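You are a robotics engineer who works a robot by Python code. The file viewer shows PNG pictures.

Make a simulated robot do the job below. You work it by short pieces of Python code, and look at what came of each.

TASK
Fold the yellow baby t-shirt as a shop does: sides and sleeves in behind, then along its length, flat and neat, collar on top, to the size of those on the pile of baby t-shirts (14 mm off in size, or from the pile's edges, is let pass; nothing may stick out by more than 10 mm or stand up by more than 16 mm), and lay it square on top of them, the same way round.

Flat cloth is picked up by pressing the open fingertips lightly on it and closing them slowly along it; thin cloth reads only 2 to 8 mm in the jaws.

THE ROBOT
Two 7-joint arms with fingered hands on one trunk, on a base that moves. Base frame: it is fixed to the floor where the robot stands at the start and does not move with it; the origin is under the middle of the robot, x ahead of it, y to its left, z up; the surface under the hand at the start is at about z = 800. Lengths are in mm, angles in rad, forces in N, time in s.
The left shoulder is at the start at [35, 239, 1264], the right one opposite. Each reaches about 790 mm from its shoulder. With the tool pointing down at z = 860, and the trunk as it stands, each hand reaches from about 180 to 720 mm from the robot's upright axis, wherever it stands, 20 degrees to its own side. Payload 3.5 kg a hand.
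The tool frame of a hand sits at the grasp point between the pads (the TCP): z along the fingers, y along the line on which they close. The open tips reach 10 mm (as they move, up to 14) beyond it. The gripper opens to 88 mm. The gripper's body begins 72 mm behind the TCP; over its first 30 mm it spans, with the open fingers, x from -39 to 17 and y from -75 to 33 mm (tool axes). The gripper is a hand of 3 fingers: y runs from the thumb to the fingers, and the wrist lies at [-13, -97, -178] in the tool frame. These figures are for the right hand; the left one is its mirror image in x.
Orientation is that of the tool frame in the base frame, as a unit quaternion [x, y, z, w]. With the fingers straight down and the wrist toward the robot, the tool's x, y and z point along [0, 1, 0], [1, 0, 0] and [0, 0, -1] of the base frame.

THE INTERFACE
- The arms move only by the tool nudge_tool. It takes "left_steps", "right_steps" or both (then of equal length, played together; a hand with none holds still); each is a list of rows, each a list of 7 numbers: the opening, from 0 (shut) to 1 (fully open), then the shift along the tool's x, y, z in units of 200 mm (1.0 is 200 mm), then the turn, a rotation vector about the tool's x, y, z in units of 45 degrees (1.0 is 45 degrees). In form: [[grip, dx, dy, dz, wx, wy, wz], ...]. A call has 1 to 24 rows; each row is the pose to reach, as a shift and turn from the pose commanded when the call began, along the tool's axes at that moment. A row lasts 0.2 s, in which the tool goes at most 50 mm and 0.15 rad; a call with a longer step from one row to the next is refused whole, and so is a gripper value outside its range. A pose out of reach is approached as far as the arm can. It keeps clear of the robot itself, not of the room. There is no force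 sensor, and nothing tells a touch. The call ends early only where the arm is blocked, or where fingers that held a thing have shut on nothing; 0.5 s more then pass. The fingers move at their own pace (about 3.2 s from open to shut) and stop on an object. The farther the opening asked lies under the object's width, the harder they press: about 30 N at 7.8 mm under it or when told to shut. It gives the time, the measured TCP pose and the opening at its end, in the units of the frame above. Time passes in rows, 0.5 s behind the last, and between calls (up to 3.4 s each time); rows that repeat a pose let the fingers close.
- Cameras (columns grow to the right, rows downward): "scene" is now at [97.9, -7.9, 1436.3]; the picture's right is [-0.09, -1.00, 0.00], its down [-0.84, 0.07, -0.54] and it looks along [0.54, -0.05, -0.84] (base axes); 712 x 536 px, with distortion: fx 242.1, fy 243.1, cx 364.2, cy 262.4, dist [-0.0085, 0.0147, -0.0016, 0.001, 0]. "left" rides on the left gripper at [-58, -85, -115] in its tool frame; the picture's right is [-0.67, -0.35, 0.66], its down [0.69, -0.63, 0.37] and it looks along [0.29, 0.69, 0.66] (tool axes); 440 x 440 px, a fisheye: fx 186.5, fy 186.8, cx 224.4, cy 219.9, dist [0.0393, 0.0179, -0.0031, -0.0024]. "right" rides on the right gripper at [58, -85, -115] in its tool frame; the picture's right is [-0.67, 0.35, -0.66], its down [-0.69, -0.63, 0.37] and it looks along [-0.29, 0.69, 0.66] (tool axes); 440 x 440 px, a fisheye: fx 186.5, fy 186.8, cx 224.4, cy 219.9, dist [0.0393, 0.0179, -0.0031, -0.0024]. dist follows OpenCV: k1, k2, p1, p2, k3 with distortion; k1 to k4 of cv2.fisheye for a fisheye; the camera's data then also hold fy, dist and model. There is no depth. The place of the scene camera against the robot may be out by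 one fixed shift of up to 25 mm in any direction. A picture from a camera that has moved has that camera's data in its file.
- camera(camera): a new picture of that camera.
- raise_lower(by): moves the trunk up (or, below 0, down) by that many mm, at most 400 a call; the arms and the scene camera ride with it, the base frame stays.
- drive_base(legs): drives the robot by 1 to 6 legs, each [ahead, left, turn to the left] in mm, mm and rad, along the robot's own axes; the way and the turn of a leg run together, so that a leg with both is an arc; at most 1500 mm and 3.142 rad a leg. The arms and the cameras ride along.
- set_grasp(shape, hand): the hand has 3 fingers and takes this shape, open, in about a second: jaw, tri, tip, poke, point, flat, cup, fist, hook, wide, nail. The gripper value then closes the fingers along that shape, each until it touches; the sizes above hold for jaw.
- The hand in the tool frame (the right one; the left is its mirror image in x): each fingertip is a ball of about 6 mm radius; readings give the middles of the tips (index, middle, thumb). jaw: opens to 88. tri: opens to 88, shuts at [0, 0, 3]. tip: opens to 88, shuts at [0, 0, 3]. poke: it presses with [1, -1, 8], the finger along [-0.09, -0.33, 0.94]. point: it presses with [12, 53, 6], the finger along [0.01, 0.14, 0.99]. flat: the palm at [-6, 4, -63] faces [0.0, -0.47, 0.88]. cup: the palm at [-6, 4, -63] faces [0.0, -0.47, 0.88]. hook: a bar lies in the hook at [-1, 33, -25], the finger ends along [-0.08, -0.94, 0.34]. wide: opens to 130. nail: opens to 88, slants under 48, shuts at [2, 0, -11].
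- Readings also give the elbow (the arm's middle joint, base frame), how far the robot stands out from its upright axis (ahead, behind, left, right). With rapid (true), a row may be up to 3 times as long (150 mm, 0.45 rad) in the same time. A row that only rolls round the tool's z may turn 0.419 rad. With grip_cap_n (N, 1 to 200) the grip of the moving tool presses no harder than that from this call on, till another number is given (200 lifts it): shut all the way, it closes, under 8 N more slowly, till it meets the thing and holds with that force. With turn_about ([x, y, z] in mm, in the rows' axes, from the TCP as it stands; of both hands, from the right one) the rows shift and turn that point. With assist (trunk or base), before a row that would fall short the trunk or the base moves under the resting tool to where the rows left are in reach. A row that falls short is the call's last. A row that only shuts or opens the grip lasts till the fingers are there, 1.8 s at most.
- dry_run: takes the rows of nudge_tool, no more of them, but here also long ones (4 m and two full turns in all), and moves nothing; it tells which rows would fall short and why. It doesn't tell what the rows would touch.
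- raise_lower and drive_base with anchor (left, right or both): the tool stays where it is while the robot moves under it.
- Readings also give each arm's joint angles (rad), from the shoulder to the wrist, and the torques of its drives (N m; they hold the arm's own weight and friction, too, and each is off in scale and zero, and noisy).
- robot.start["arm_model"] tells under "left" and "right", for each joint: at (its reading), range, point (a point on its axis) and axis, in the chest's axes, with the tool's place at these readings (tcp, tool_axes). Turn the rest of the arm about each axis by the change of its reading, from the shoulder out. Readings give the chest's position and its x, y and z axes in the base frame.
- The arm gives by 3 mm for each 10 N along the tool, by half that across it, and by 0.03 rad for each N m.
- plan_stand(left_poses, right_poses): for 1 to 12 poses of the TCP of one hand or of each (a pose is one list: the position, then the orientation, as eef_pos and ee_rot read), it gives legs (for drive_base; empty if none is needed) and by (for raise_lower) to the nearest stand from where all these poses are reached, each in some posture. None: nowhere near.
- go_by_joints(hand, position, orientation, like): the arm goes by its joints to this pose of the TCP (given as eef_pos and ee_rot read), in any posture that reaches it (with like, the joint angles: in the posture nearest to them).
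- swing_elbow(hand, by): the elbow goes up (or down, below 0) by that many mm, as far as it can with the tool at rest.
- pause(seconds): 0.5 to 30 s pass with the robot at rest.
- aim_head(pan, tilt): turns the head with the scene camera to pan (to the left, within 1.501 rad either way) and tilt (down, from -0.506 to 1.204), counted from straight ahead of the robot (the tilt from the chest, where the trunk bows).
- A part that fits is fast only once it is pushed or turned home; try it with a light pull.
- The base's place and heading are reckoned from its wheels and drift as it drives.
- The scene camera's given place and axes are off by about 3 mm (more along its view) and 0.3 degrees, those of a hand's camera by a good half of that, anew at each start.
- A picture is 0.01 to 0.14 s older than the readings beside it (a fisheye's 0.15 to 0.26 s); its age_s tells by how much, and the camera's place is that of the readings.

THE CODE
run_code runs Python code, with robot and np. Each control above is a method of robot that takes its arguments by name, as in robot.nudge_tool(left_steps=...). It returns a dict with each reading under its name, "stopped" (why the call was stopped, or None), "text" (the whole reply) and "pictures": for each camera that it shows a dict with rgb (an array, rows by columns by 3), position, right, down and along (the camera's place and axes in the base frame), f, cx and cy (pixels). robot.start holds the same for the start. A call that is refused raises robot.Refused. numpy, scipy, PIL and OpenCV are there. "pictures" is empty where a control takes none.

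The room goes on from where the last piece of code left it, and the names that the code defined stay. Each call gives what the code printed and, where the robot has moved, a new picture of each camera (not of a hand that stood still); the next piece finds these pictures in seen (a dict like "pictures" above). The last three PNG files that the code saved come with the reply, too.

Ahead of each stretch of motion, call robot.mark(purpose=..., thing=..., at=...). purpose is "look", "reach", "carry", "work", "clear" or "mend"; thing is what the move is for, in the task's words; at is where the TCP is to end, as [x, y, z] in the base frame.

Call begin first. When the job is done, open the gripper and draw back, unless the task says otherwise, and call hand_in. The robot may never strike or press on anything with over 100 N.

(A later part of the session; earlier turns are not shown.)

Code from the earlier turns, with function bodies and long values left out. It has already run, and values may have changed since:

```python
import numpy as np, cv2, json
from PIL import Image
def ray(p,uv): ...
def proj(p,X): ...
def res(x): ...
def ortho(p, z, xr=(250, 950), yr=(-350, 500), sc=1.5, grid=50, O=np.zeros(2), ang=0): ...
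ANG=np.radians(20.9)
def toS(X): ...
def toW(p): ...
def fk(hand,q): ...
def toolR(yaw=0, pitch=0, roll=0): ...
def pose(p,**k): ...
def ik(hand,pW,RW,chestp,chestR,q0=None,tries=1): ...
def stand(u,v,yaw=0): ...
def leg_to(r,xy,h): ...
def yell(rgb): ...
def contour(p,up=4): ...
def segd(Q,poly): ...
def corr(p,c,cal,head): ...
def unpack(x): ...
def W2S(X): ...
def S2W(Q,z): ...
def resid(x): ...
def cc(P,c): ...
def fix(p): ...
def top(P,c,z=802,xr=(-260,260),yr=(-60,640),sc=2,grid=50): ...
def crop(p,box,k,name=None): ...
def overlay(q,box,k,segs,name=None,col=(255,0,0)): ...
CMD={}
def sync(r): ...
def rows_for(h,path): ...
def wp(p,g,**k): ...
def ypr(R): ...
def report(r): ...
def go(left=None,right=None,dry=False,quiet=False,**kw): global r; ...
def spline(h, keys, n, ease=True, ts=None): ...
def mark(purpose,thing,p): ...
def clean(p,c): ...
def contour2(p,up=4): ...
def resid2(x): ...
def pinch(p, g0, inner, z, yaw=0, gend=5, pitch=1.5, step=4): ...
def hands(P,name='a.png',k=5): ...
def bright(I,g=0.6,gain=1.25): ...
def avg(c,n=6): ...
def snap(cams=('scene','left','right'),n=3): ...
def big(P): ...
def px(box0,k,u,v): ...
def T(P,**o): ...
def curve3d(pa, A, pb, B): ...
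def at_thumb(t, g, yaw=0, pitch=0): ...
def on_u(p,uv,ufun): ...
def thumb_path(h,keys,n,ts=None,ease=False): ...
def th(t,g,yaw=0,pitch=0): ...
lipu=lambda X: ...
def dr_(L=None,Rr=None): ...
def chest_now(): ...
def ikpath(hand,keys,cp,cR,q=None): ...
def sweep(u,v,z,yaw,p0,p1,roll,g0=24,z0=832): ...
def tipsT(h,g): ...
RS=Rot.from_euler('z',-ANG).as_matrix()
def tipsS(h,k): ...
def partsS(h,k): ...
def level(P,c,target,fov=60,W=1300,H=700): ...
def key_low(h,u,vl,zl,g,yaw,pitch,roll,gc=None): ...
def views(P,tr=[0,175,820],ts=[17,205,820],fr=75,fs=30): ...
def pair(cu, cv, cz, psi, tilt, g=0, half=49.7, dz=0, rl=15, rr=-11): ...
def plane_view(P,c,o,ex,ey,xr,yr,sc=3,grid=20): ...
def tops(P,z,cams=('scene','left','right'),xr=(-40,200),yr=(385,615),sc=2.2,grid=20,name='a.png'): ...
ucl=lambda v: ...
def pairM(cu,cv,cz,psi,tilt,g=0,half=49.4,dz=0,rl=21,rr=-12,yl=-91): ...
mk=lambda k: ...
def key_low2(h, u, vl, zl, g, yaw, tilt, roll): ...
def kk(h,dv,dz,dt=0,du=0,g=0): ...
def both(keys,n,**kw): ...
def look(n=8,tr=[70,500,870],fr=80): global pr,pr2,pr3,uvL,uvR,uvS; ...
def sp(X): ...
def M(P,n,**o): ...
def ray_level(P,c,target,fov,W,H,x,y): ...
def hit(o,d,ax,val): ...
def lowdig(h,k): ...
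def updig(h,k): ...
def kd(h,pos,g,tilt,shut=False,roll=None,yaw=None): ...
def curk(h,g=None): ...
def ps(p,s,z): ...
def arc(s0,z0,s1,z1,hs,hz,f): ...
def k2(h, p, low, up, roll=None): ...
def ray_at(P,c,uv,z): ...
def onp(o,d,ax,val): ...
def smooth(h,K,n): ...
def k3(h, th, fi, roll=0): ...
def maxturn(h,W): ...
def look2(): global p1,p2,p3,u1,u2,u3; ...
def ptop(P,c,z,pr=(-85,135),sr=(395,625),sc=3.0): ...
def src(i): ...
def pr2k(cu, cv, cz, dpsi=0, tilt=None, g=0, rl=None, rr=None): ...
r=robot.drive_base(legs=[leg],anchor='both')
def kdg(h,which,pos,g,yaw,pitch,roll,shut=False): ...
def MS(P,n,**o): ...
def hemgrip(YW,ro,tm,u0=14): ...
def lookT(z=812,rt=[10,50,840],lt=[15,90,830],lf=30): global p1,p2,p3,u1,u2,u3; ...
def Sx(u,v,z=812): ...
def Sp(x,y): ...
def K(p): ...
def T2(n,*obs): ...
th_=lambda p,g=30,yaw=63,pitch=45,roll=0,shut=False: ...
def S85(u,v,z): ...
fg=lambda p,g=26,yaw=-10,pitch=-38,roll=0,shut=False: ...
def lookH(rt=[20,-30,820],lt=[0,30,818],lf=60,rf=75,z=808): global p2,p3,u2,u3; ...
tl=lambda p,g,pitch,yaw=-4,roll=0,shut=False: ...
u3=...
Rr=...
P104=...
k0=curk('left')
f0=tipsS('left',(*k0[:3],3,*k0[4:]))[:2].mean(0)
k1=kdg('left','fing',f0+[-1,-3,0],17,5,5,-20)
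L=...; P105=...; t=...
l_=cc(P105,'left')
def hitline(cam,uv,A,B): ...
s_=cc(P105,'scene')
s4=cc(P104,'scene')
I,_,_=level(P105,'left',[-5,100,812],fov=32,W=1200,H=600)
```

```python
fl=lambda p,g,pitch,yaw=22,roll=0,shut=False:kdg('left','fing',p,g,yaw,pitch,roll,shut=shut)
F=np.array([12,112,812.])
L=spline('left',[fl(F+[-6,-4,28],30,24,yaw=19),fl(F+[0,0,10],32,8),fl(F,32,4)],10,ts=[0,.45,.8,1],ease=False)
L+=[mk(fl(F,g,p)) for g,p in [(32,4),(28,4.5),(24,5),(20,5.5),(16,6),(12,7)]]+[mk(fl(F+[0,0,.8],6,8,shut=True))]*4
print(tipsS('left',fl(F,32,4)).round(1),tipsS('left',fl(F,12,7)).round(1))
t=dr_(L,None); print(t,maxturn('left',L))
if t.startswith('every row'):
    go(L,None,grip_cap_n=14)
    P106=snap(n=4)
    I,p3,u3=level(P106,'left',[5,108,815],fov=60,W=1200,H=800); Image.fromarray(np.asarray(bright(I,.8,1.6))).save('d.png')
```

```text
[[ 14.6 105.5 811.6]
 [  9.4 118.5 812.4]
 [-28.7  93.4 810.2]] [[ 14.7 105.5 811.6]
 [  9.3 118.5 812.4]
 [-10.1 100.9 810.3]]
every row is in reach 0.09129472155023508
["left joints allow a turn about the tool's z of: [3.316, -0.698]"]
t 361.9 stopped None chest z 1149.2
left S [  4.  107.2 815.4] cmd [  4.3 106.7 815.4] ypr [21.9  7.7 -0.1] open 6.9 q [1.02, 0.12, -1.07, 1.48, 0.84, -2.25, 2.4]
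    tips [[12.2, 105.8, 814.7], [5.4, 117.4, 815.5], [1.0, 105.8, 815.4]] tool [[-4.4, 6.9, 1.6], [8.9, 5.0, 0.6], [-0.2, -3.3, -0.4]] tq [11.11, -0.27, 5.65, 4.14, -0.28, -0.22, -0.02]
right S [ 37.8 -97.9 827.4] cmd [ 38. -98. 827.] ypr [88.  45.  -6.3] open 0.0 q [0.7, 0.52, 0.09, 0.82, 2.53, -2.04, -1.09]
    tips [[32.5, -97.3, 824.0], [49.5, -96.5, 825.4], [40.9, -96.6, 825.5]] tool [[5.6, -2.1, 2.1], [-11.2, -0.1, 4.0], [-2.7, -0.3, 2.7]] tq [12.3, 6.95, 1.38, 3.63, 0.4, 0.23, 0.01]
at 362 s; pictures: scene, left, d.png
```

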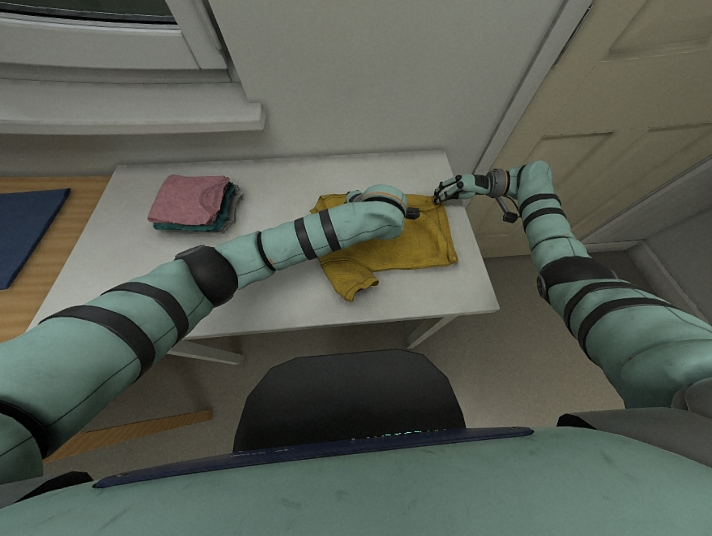

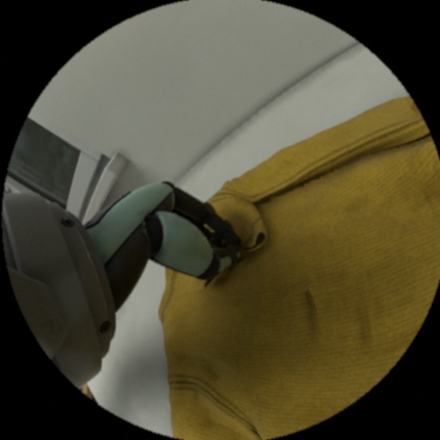

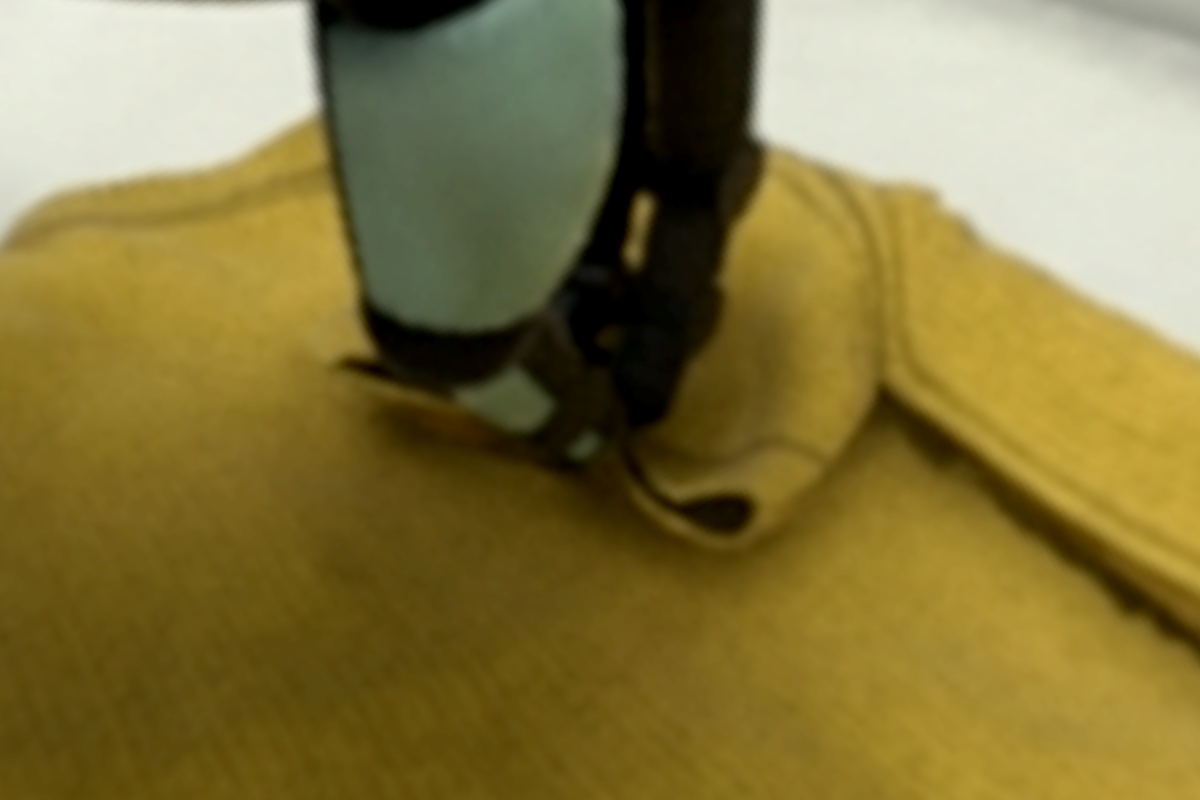

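```python
L=spline('left',[(-8,107,829,0,21,17,0),(-26,107,832,0,19,31,0),(-42,107,826,0,18,42,0)],11)
t=dr_(L,None); print(t,maxturn('left',L))
def topv(P,z=808,xr=(-120,130),yr=(-140,260),sc=3.2,f='a.png'): Image.fromarray(np.asarray(bright(top(P,'scene',z=z,xr=xr,yr=yr,sc=sc,grid=20),.7,1.3))).save(f)
if t.startswith('every row'):
    mark("work","fold the far sleeve of the yellow baby t-shirt further in",[-42,107,826])
    go(L,None)
    P107=lookH(rt=[-10,0,818],lt=[10,110,815],lf=80,rf=60); topv(P107)
```

```text
every row is in reach 0.08159341155244951
["left joints allow a turn about the tool's z of: [2.269, -0.524]"]
t 364.4 stopped None chest z 1148.9
left S [-41.9 107.7 826.5] cmd [-42. 107. 826.] ypr [18.1 41.9  0.1] open 6.6 q [0.86, 0.07, -1.36, 1.56, 0.28, -2.47, 2.6]
    tips [[-34.8, 106.1, 829.6], [-40.6, 118.9, 829.7], [-44.4, 106.7, 824.6]] tool [[-3.8, 6.7, 1.9], [10.2, 5.7, 0.8], [-0.2, -3.3, -0.4]] tq [8.36, -2.25, 5.3, 4.27, -0.5, -0.4, -0.03]
right S [ 37.8 -97.9 827.3] cmd [ 38. -98. 827.] ypr [88.  45.  -6.3] open 0.0 q [0.7, 0.52, 0.09, 0.81, 2.53, -2.04, -1.09]
    tips [[32.5, -97.3, 823.9], [49.5, -96.5, 825.3], [40.9, -96.6, 825.4]] tool [[5.6, -2.1, 2.1], [-11.2, -0.1, 4.0], [-2.7, -0.3, 2.7]] tq [12.74, 6.65, 1.15, 3.63, 0.41, 0.14, -0.01]
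at 364 s; pictures: scene, left, b.png, d.png, a.png
```

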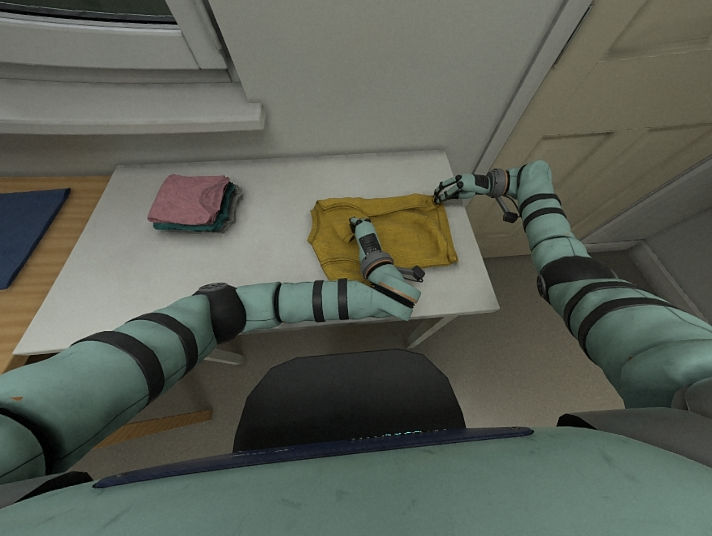

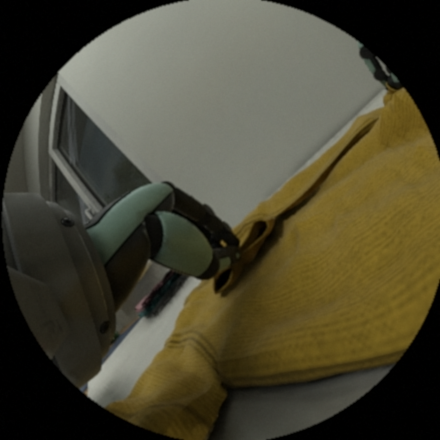

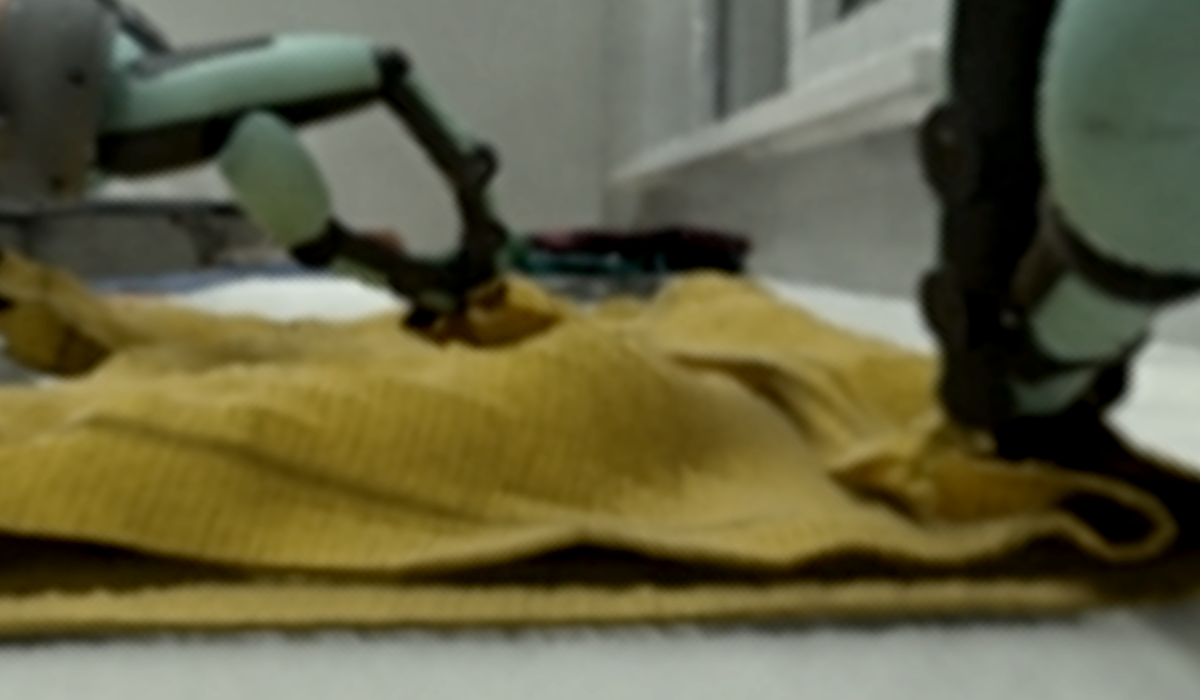

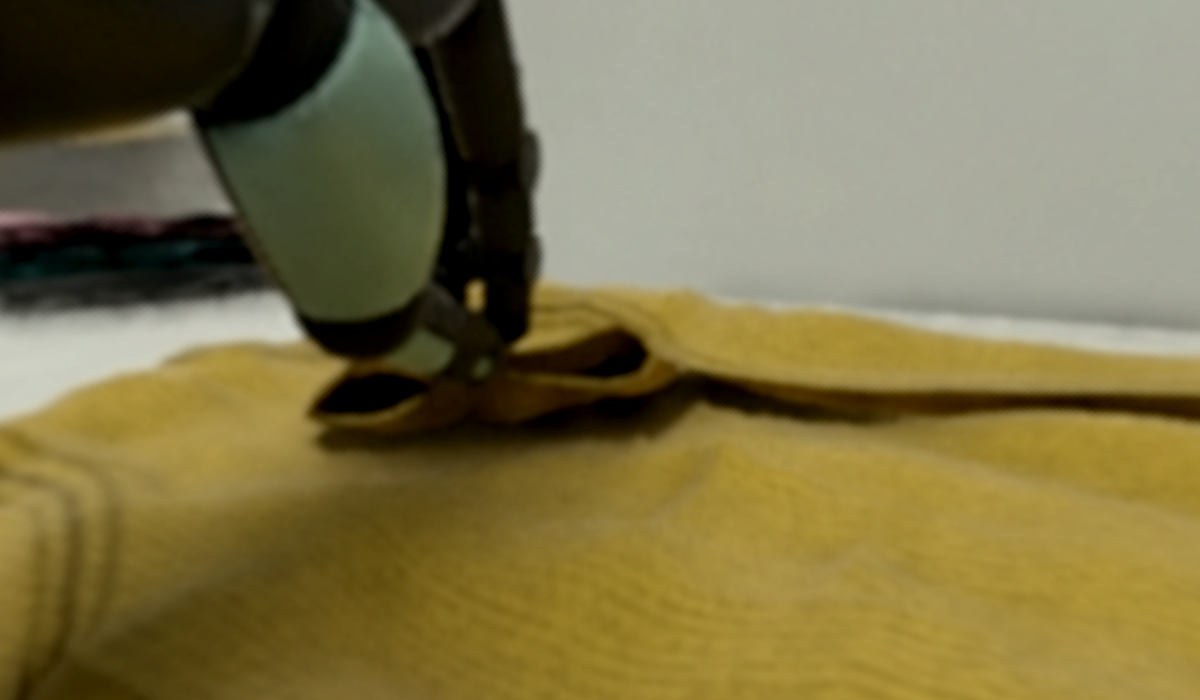

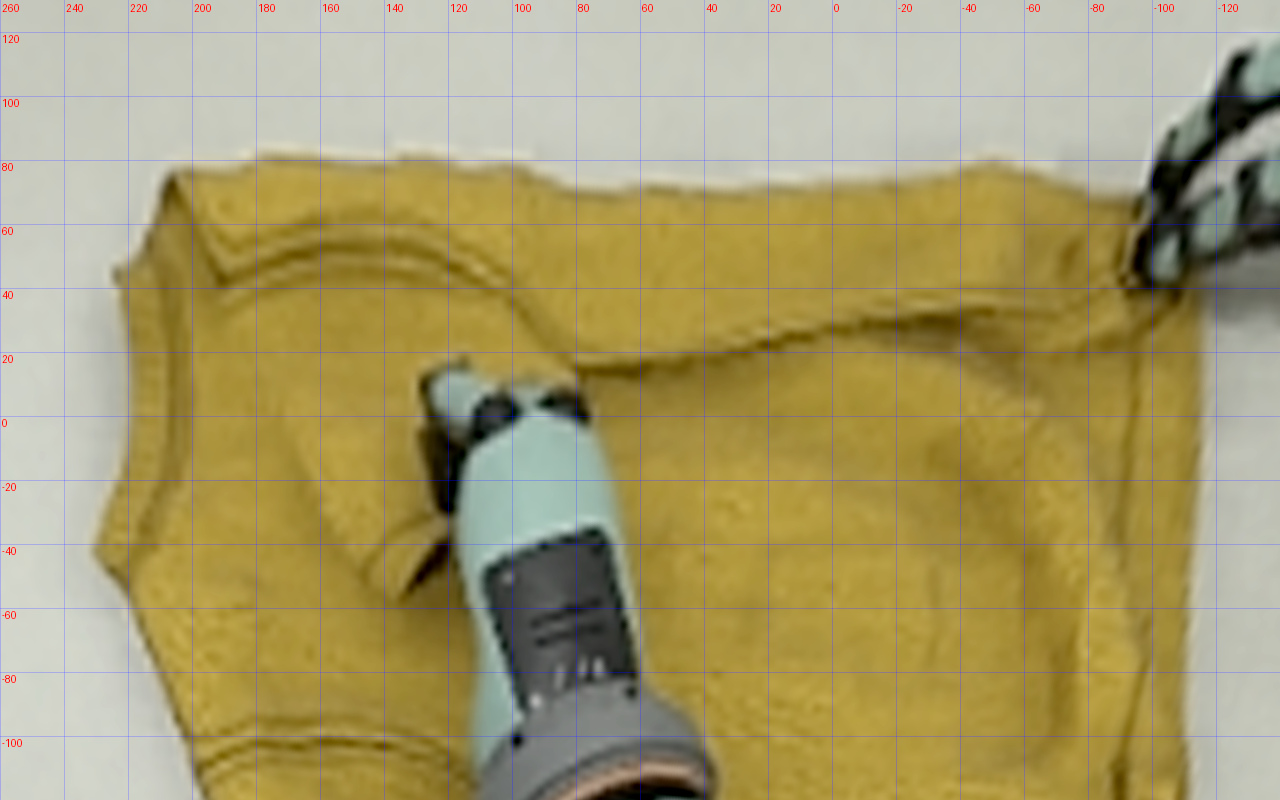

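```python
def dk(h,keys):
    return dr_([mk(k) for k in keys],None)[:330] if h=='left' else dr_(None,[mk(k) for k in keys])[:330]
print(dk('left',[(-100,120,870,24,10,20,0),(-170,125,810,24,10,0,0),(-100,122,900,0,5,-3,0),(-10,120,890,0,0,-14,0),(30,118,845,0,0,-44,0)]))
print(dk('right',[(-40,-120,870,24,45,20,0),(-125,-92,810,24,0,0,0),(-90,-92,840,0,0,0,0),(-35,-92,828,0,0,-45,0)]))
print(dk('left',[(30,118,880,24,0,-20,0),(60,0,880,24,-45,0,10),(45,-112,810,24,-92,0,20)]))
print(dk('left',[(30,118,880,24,0,-20,0),(60,0,880,24,-45,0,10),(45,-112,810,24,-85,0,5)]))
print(dk('right',[(-60,-112,810,24,87,5,-20),(-55,30,940,0,87,-8,-20),(-48,205,838,0,87,-40,-22)]))
```

```text
every row is in reach
every row is in reach
left hand would fall short: row 3 (row 3: the arm is stretched; short by 24.0 mm and 0.157 rad; the last pose is in reach with the trunk moved by -150.0 mm; with assist the robot looks for a place from which the rows are in reach)
left hand would fall short: row 3 (row 3: the arm is stretched; short by 43.0 mm and 0.227 rad; the last pose is in reach with the trunk moved by -200.0 mm; with assist the robot looks for a place from which the rows are in reach)
every row is in reach
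at 364 s; pictures: scene
```

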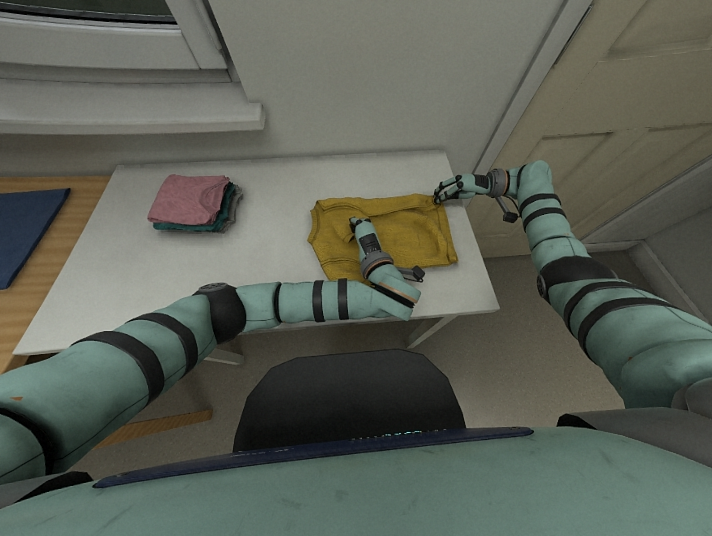

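```python
TL=np.array([-47,106,814.5]); TR=np.array([39,-106,815.])
L=[mk((-43,107,822,0,18,43,0)),mk((-43.5,107,819,0,18,43,0))]+[mk(kdg('left','thumb',TL,g,18,43,0)) for g in (14,14,18,18)]+[mk(kdg('left','thumb',TL+d,18,18,43,0)) for d in ([-6,-2,0],[-14,-5,2],[-23,-7,6])]
Rr=[mk((38,-102,824,0,88,45,-5)),mk((38,-105,821,0,88,45,-4))]+[mk(kdg('right','thumb',TR,g,88,45,-4)) for g in (14,14,18,18)]+[mk(kdg('right','thumb',TR+d,18,88,45,-4)) for d in ([0,-7,0],[0,-16,2],[-2,-26,7])]
t=dr_(L,Rr); print(t)
if t.startswith('every row'):
    mark("clear","far side of the yellow baby t-shirt",[-60,100,835])
    go(L,Rr,quiet=True)
    L=spline('left',[(-85,108,858,22,17,32,0),(-135,118,872,27,14,14,0),(-166,124,858,30,12,3,0)],18,ts=[0,.3,.68,1])
    Rr=spline('right',[(15,-136,852,22,76,38,-3),(-60,-125,866,27,38,18,0),(-120,-94,848,32,0,3,0)],18,ts=[0,.22,.62,1])
    t=dr_(L,Rr); print(t,maxturn('left',L),maxturn('right',Rr))
    if t.startswith('every row'):
        mark("reach","near sleeve and hem corner of the yellow baby t-shirt",[-166,124,815])
        go(L,Rr)
        P108=lookH(rt=[-110,-90,810],lt=[-170,125,815],lf=60,rf=70); topv(P108,xr=(-220,110),sc=3)
```

```text
every row is in reach
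["left joints allow a turn about the tool's z of: [2.443, -0.349]", "right joints allow a turn about the tool's z of: [4.014, -0.175]"]
every row is in reach 0.06660667263975026 0.14742159040704117
["left joints allow a turn about the tool's z of: [6.283, 0.0]", "right joints allow a turn about the tool's z of: [0.873, -5.411]"]
t 370.7 stopped None chest z 1149.0
left S [-166.1  124.5  858.3] cmd [-166.  124.  858.] ypr [12.2  2.9 -0. ] open 27.7 q [0.42, -0.08, -0.98, 2.12, 0.72, -2.86, 2.27]
    tips [[-145.3, 124.1, 855.4], [-147.7, 137.4, 856.0], [-186.8, 121.1, 853.6]] tool [[-4.8, 20.1, 3.9], [8.7, 20.6, 3.3], [1.0, -21.2, 3.6]] tq [4.89, -4.23, 2.47, 4.55, -0.13, -0.2, -0.03]
right S [-120.5  -93.3  848.8] cmd [-120.  -94.  848.] ypr [0.2 3.3 0.2] open 31.7 q [0.03, 0.31, -0.06, 2.46, 0.81, -1.97, 0.92]
    tips [[-98.1, -88.0, 846.0], [-98.5, -102.0, 846.4], [-143.9, -93.4, 845.8]] tool [[5.2, 22.2, 4.1], [-8.8, 21.8, 3.6], [0.0, -23.5, 1.6]] tq [3.99, 2.28, 0.89, 3.38, -0.05, 0.1, 0.0]
at 371 s; pictures: scene, right, left, b.png, d.png, a.png
```

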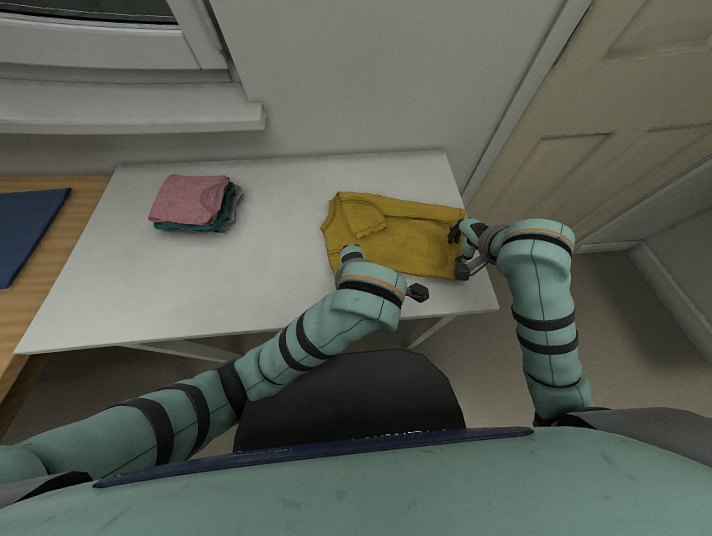

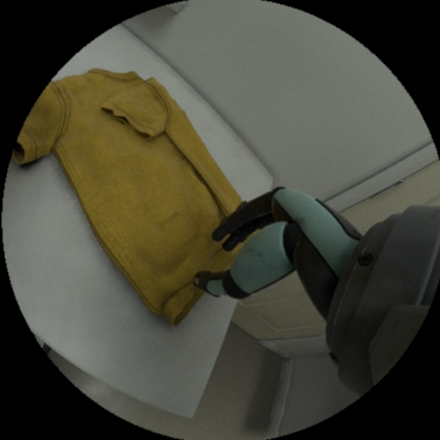

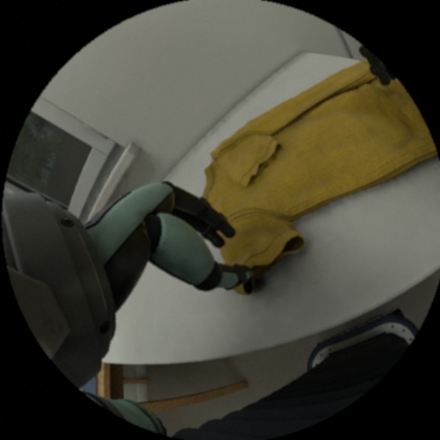

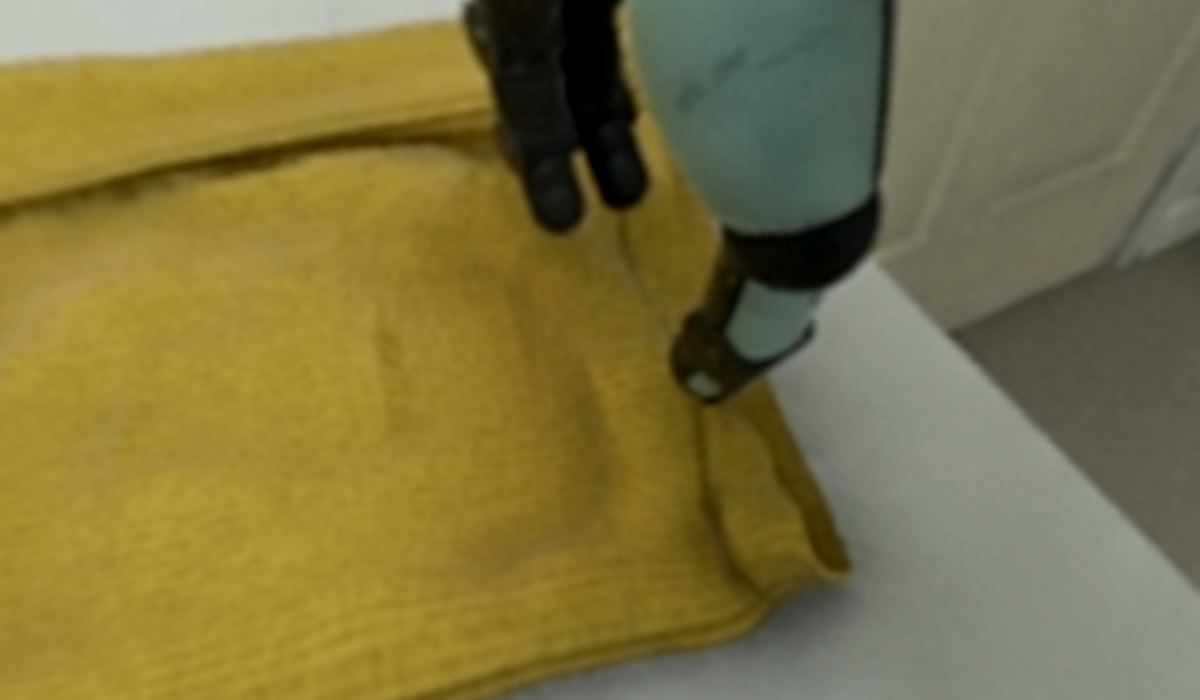

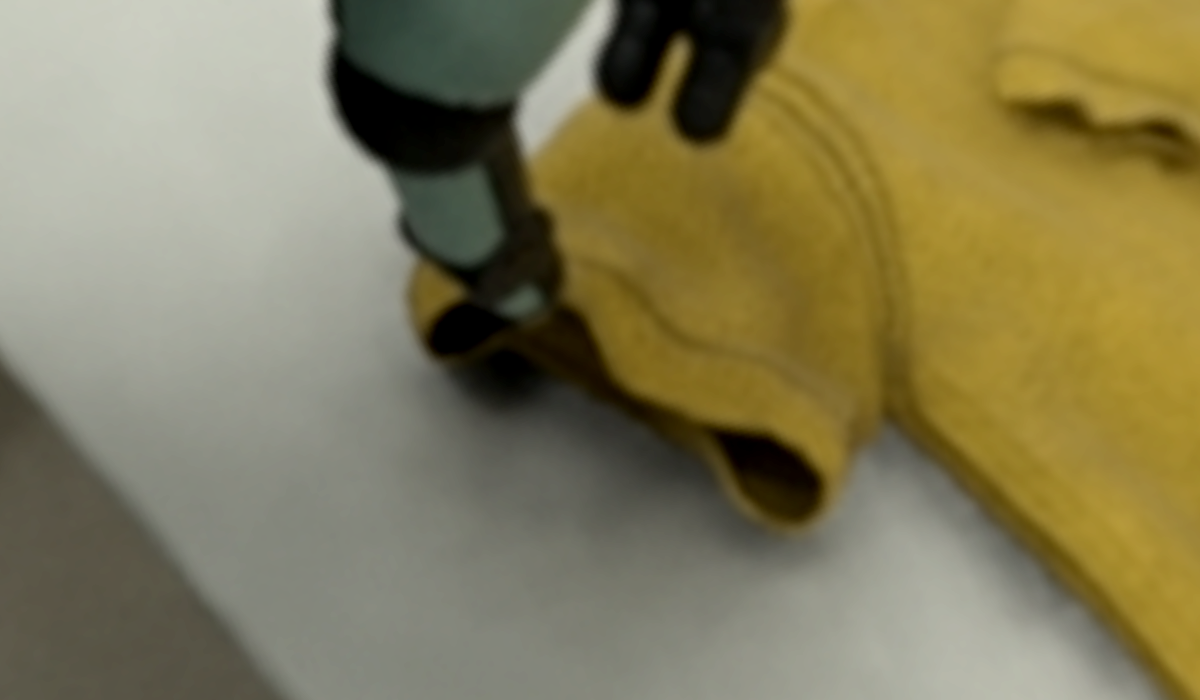

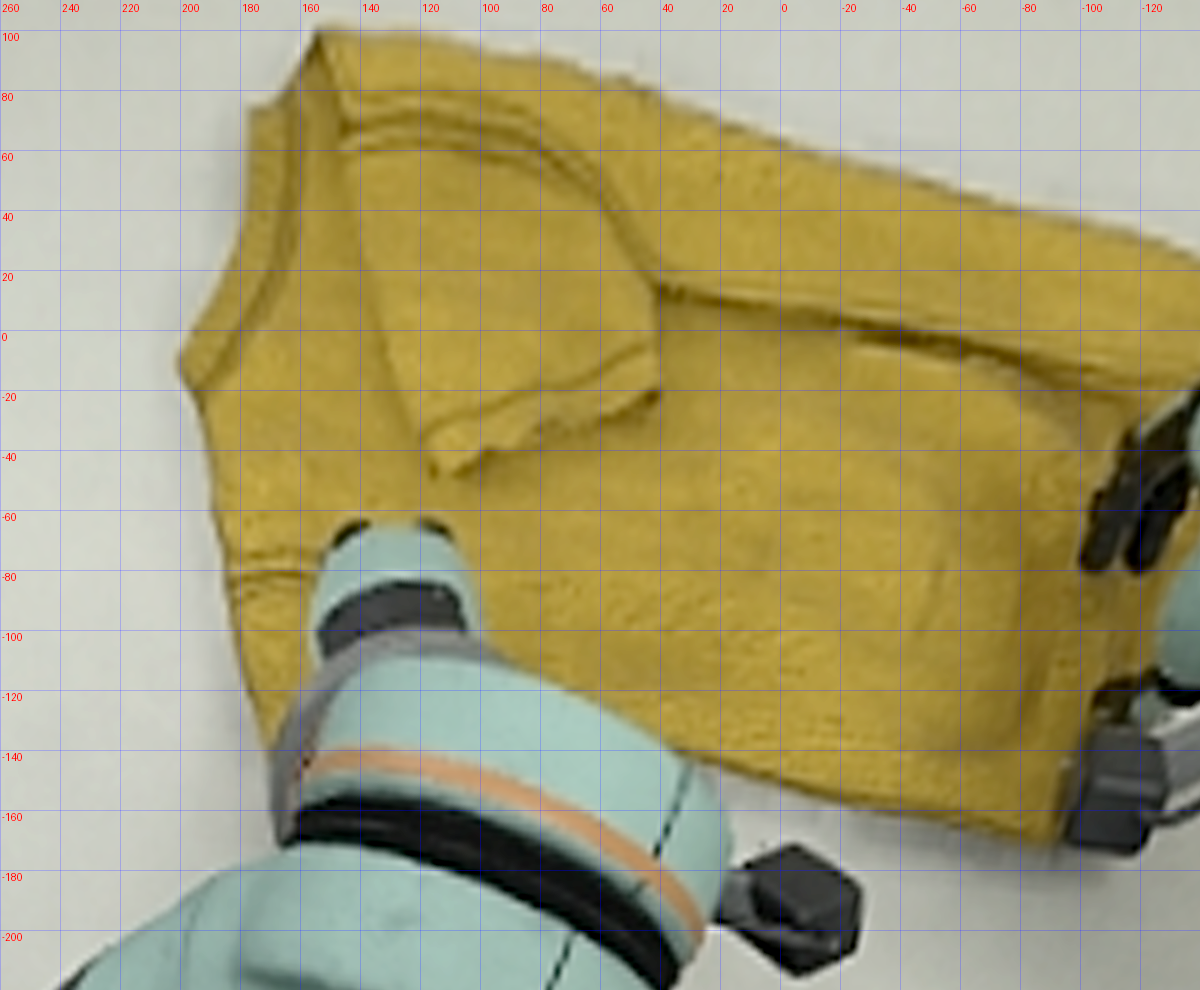

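```python
P108=snap(n=6)
a=np.asarray(bright(top(P108,'right',z=806,xr=(-230,120),yr=(-200,230),sc=2.6,grid=20),.8,1.4)); Image.fromarray(a).save('b.png')
a=np.asarray(bright(top(P108,'left',z=806,xr=(-230,120),yr=(-200,230),sc=2.6,grid=20),.8,1.4)); Image.fromarray(a).save('d.png')
topv(P108,z=806,xr=(-230,120),yr=(-200,230),sc=2.6)
```

```text
at 371 s; pictures: b.png, d.png, a.png
```

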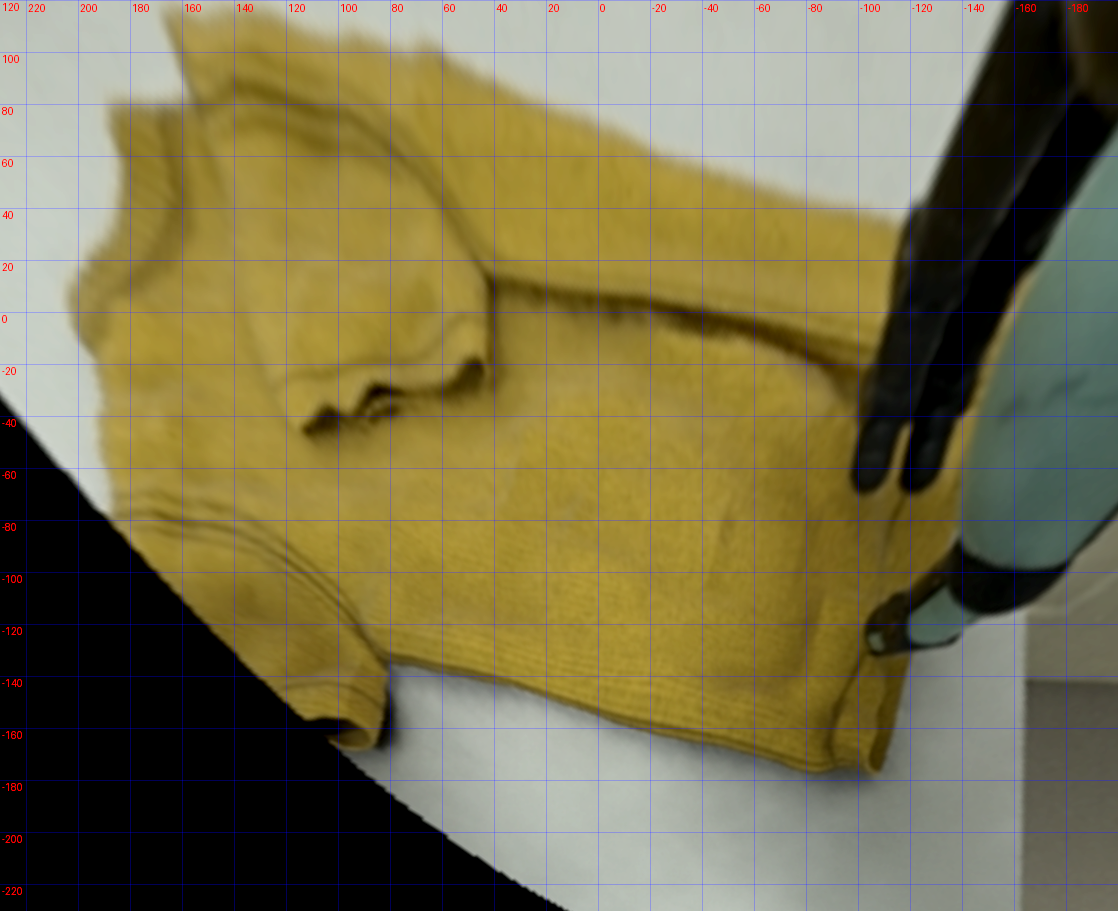

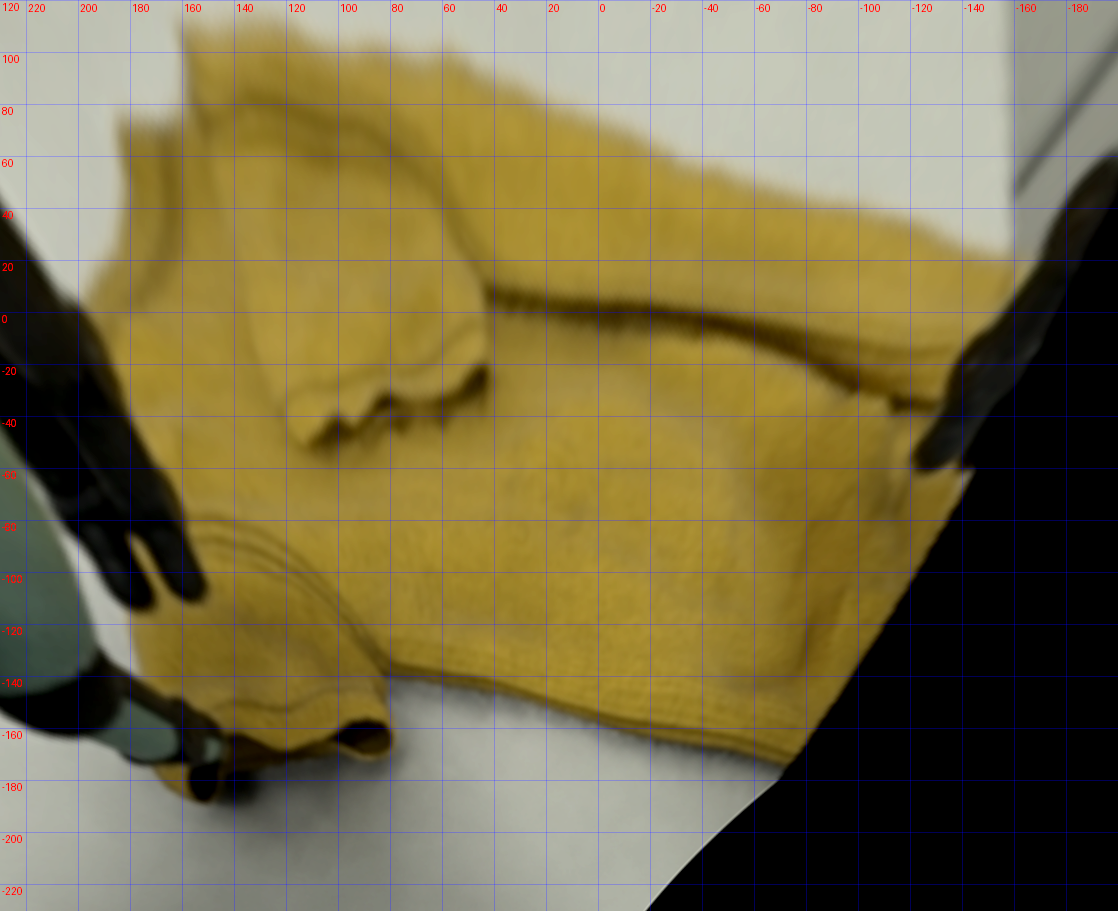

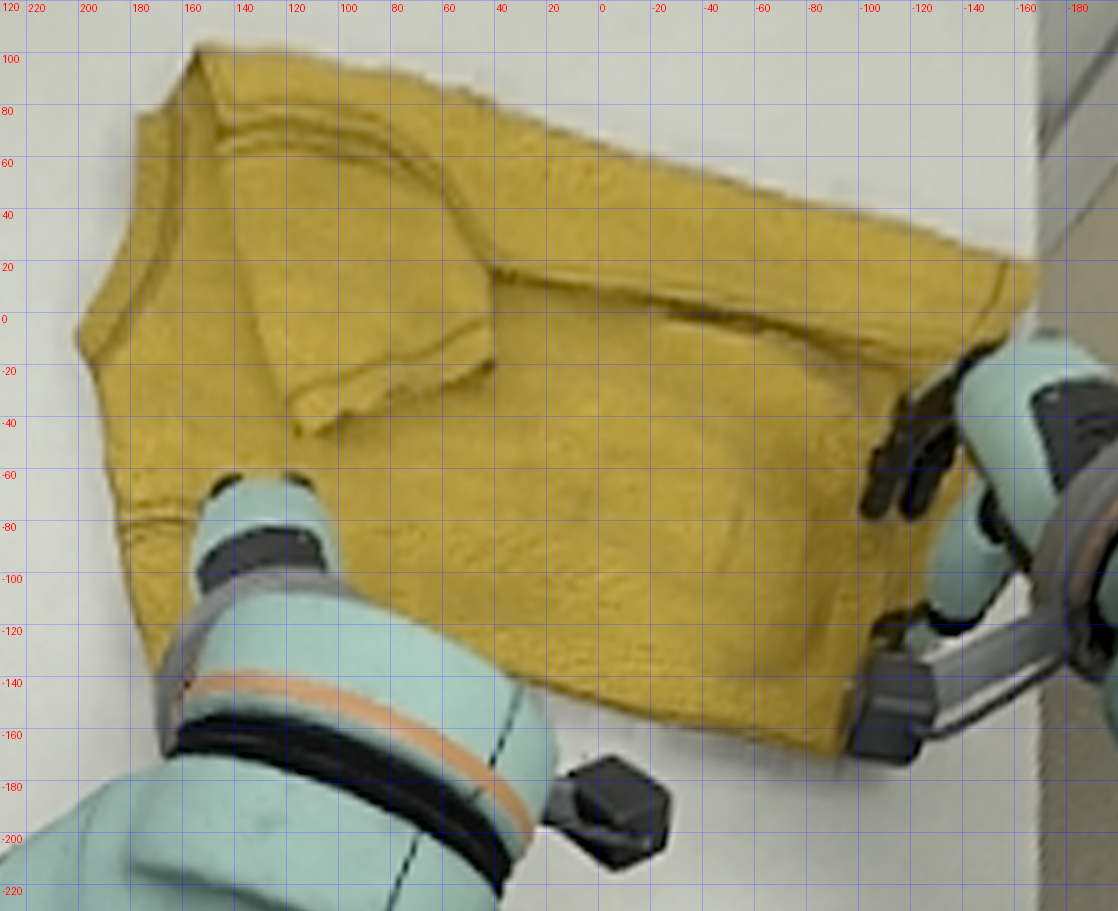

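```python
QO=np.array([33,189.]); QA=np.radians(14)
def Q(n,a,z=None):
    p=QO+n*np.array([np.cos(QA),-np.sin(QA)])+a*np.array([-np.sin(QA),-np.cos(QA)])
    return p if z is None else np.r_[p,z]
def iQ(X):
    d=np.array(X[:2])-QO; return np.round([d@[np.cos(QA),-np.sin(QA)],d@[-np.sin(QA),-np.cos(QA)]],1)
FL=np.array([-149,121,807.8]); FR=np.array([-148,-91,807.8])
fL=lambda p,g,pitch,shut=False:kdg('left','fing',p,g,-2,pitch,0,shut=shut)
fR=lambda p,g,pitch,shut=False:kdg('right','fing',p,g,-13,pitch,0,shut=shut)
L=spline('left',[fL(FL+[0,0,28],32,4),fL(FL,32,4)],9,ts=[0,.5,1],ease=False)
Rr=spline('right',[fR(FR+[2,0,22],32,4),fR(FR,32,4)],9,ts=[0,.6,1],ease=False)
gp=[(32,4),(28,4.3),(24,4.6),(20,5),(16,5.4),(12,6)]
L+=[mk(fL(FL,g,p)) for g,p in gp]+[mk(fL(FL+[0,0,.8],6,6,shut=True))]*4
Rr+=[mk(fR(FR,g,p)) for g,p in gp]+[mk(fR(FR+[0,0,.8],6,6,shut=True))]*4
print(tipsS('left',fL(FL,32,4)).round(1),tipsS('right',fR(FR,32,4)).round(1),tipsS('right',fR(FR,12,6)).round(1))
print(partsS('left',fL(FL,32,4)),partsS('right',fR(FR,32,4)))
t=dr_(L,Rr); print(t,maxturn('left',L),maxturn('right',Rr))
print(iQ(FL),iQ(FR))
```

```text
[[-149.2  114.   807.4]
 [-148.8  128.   808.2]
 [-193.7  120.6  806. ]] [[-146.4  -84.2  807.4]
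 [-149.6  -97.8  808.2]
 [-191.1  -79.   806. ]] [[-146.4  -84.2  807.4]
 [-149.6  -97.8  808.2]
 [-171.6  -83.5  806.5]]
{'cam': array([-266.,   65.,  919.]), 'c1': array([-251.,  106.,  877.]), 'c2': array([-249.,  162.,  877.]), 'c3': array([-144.,  102.,  884.]), 'wrist': array([-280.,  137.,  981.])} {'cam': array([-246.,   -7.,  919.]), 'c1': array([-243.,  -50.,  877.]), 'c2': array([-255., -104.,  877.]), 'c3': array([-138.,  -74.,  884.]), 'wrist': array([-278.,  -72.,  981.])}
right hand would fall short: row 2, 3, 4, 5, 6, 7, 8 (row 2: joint 4 at its end (1 is at the shoulder); short by 8.0 mm and 0.035 rad; another posture of the arm reaches the last pose; with assist the robot looks for a place from which the rows are in reach) 0.0803119671846593 0.06528717432865314
[-160.1  110. ] [-107.9  315.5]
at 371 s; pictures: scene
```

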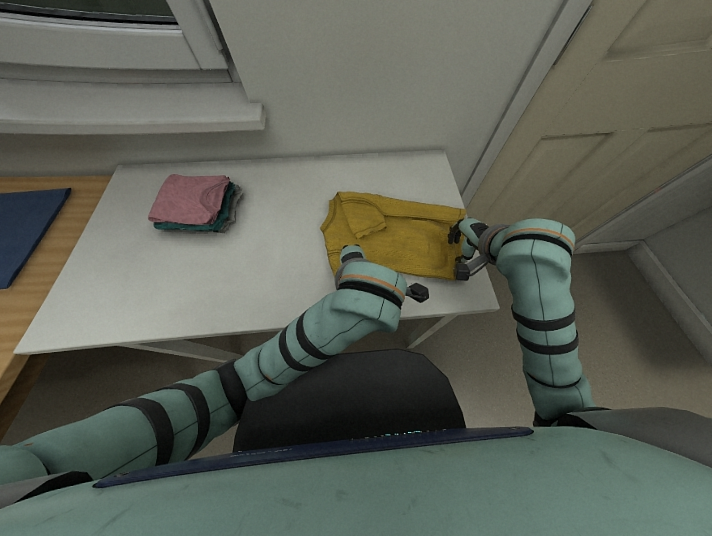

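```python
print(ANG,r['robot x, y, heading'],toS(np.r_[r['robot x, y, heading'][:2],0]))
print([l for l in r['text'].split('\n') if l.startswith('stands out')])
tgt=Q(-502,192); print(tgt)
leg=leg_to(r,toW(np.r_[tgt,0])[:2],ANG-QA); print(leg)
a=np.asarray(bright(top(P108,'scene',z=0,xr=(-900,300),yr=(-700,700),sc=.8,grid=100),.7,1.3)); Image.fromarray(a).save('a.png')
```

```text
0.36477381366681483 [159.4, -241.3, 0.356] [-498.2  149.8    0. ]
['stands out: [430.0, 230.0, 300.0, 390.0]']
[-500.5  124.1]
[0.9641703411896013, -25.794417769772725, -0.2355722816123913]
at 371 s; pictures: a.png
```

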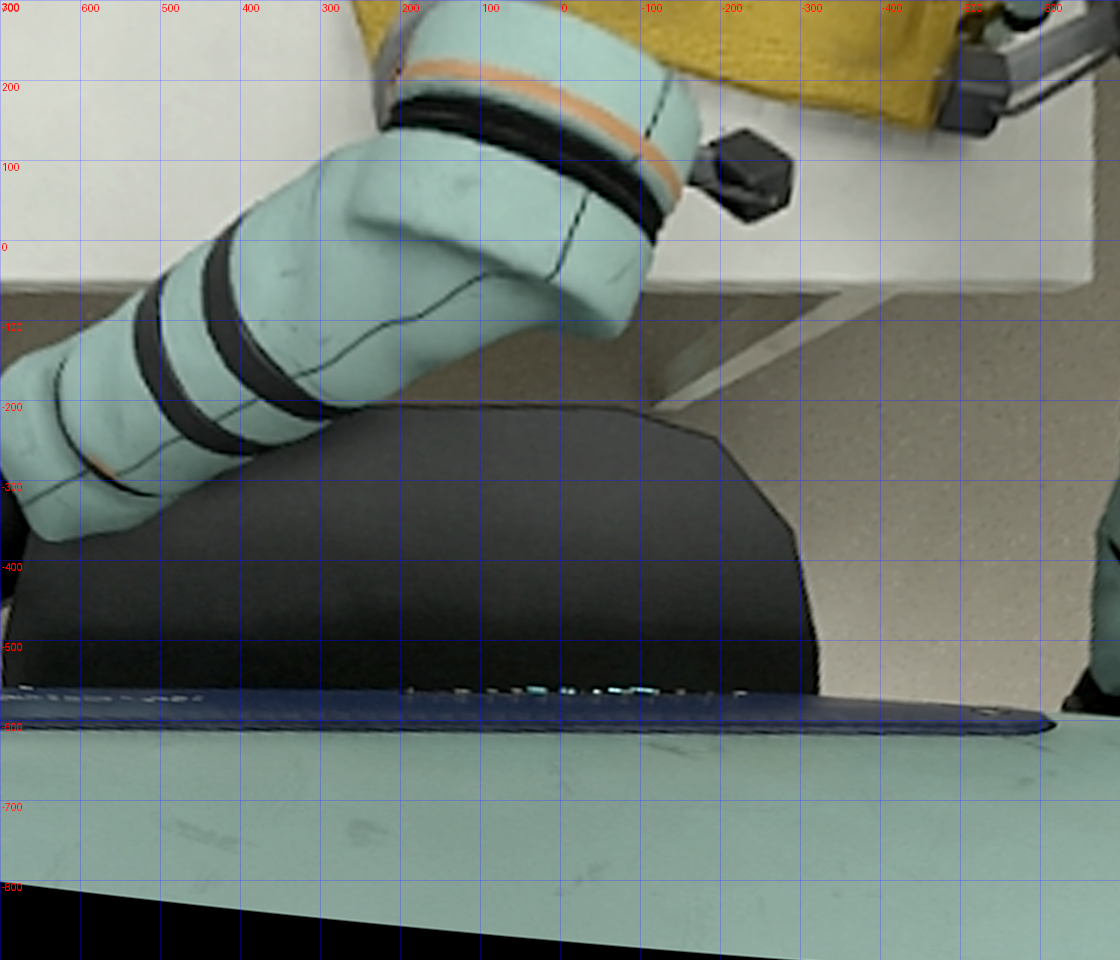

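```python
gl,gr=CMD['left'][2],CMD['right'][2]
mark("reach","near sleeve and hem corner of the yellow baby t-shirt",[-160,121,811])
r=robot.drive_base(legs=[leg],anchor='both'); print([l for l in r['text'].split('\n') if not l.startswith(('left_','right_'))])
sync(r); CMD['left'][2]=gl; CMD['right'][2]=gr; report(r)
P109=snap(n=5)
a=np.asarray(bright(top(P109,'right',z=806,xr=(-230,120),yr=(-200,230),sc=2.6,grid=20),.8,1.4)); Image.fromarray(a).save('b.png')
a=np.asarray(bright(top(P109,'left',z=806,xr=(-230,120),yr=(-200,230),sc=2.6,grid=20),.8,1.4)); Image.fromarray(a).save('d.png')
topv(P109,z=806,xr=(-230,120),yr=(-200,230),sc=2.6)
```

```text
['time_s: 373.3', 'trunk travel left (down, up): [-226.0, 229.0]', 'robot x, y, heading: [165.8, -262.7, 0.124]', 'stands out: [470.0, 250.0, 310.0, 340.0]', 'chest position: [181.0, -264.3, 1149.0]', 'chest axes: [[0.9826, 0.1215, -0.1403], [-0.1227, 0.9924, 0.0], [0.1392, 0.0172, 0.9901]]', 'head pan, tilt: [-0.087, 0.962]']
t 373.3 stopped None chest z 1149.0
left S [-166.1  125.4  858. ] cmd [-166.1  125.4  858. ] ypr [11.8  2.8 -0.2] open 27.7 q [0.2, 0.02, -0.83, 2.36, 0.59, -2.88, 2.19]
    tips [[-145.3, 124.8, 855.1], [-147.6, 138.2, 855.7], [-186.8, 122.1, 853.4]] tool [[-4.8, 20.1, 3.9], [8.7, 20.6, 3.3], [1.0, -21.2, 3.6]] tq [3.73, -2.02, 1.44, 4.73, -0.17, -0.15, -0.01]
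right S [-120.4  -92.4  848.3] cmd [-120.4  -92.4  848.3] ypr [-0.2  3.   0.1] open 31.7 q [0.27, 0.17, -0.34, 2.27, 0.71, -2.0, 0.92]
    tips [[-98.0, -87.3, 845.4], [-98.5, -101.3, 845.8], [-143.8, -92.4, 845.5]] tool [[5.2, 22.2, 4.1], [-8.8, 21.8, 3.6], [0.0, -23.5, 1.6]] tq [6.52, 0.43, 0.68, 3.59, -0.11, 0.19, -0.01]
at 373 s; pictures: scene, b.png, d.png, a.png
```

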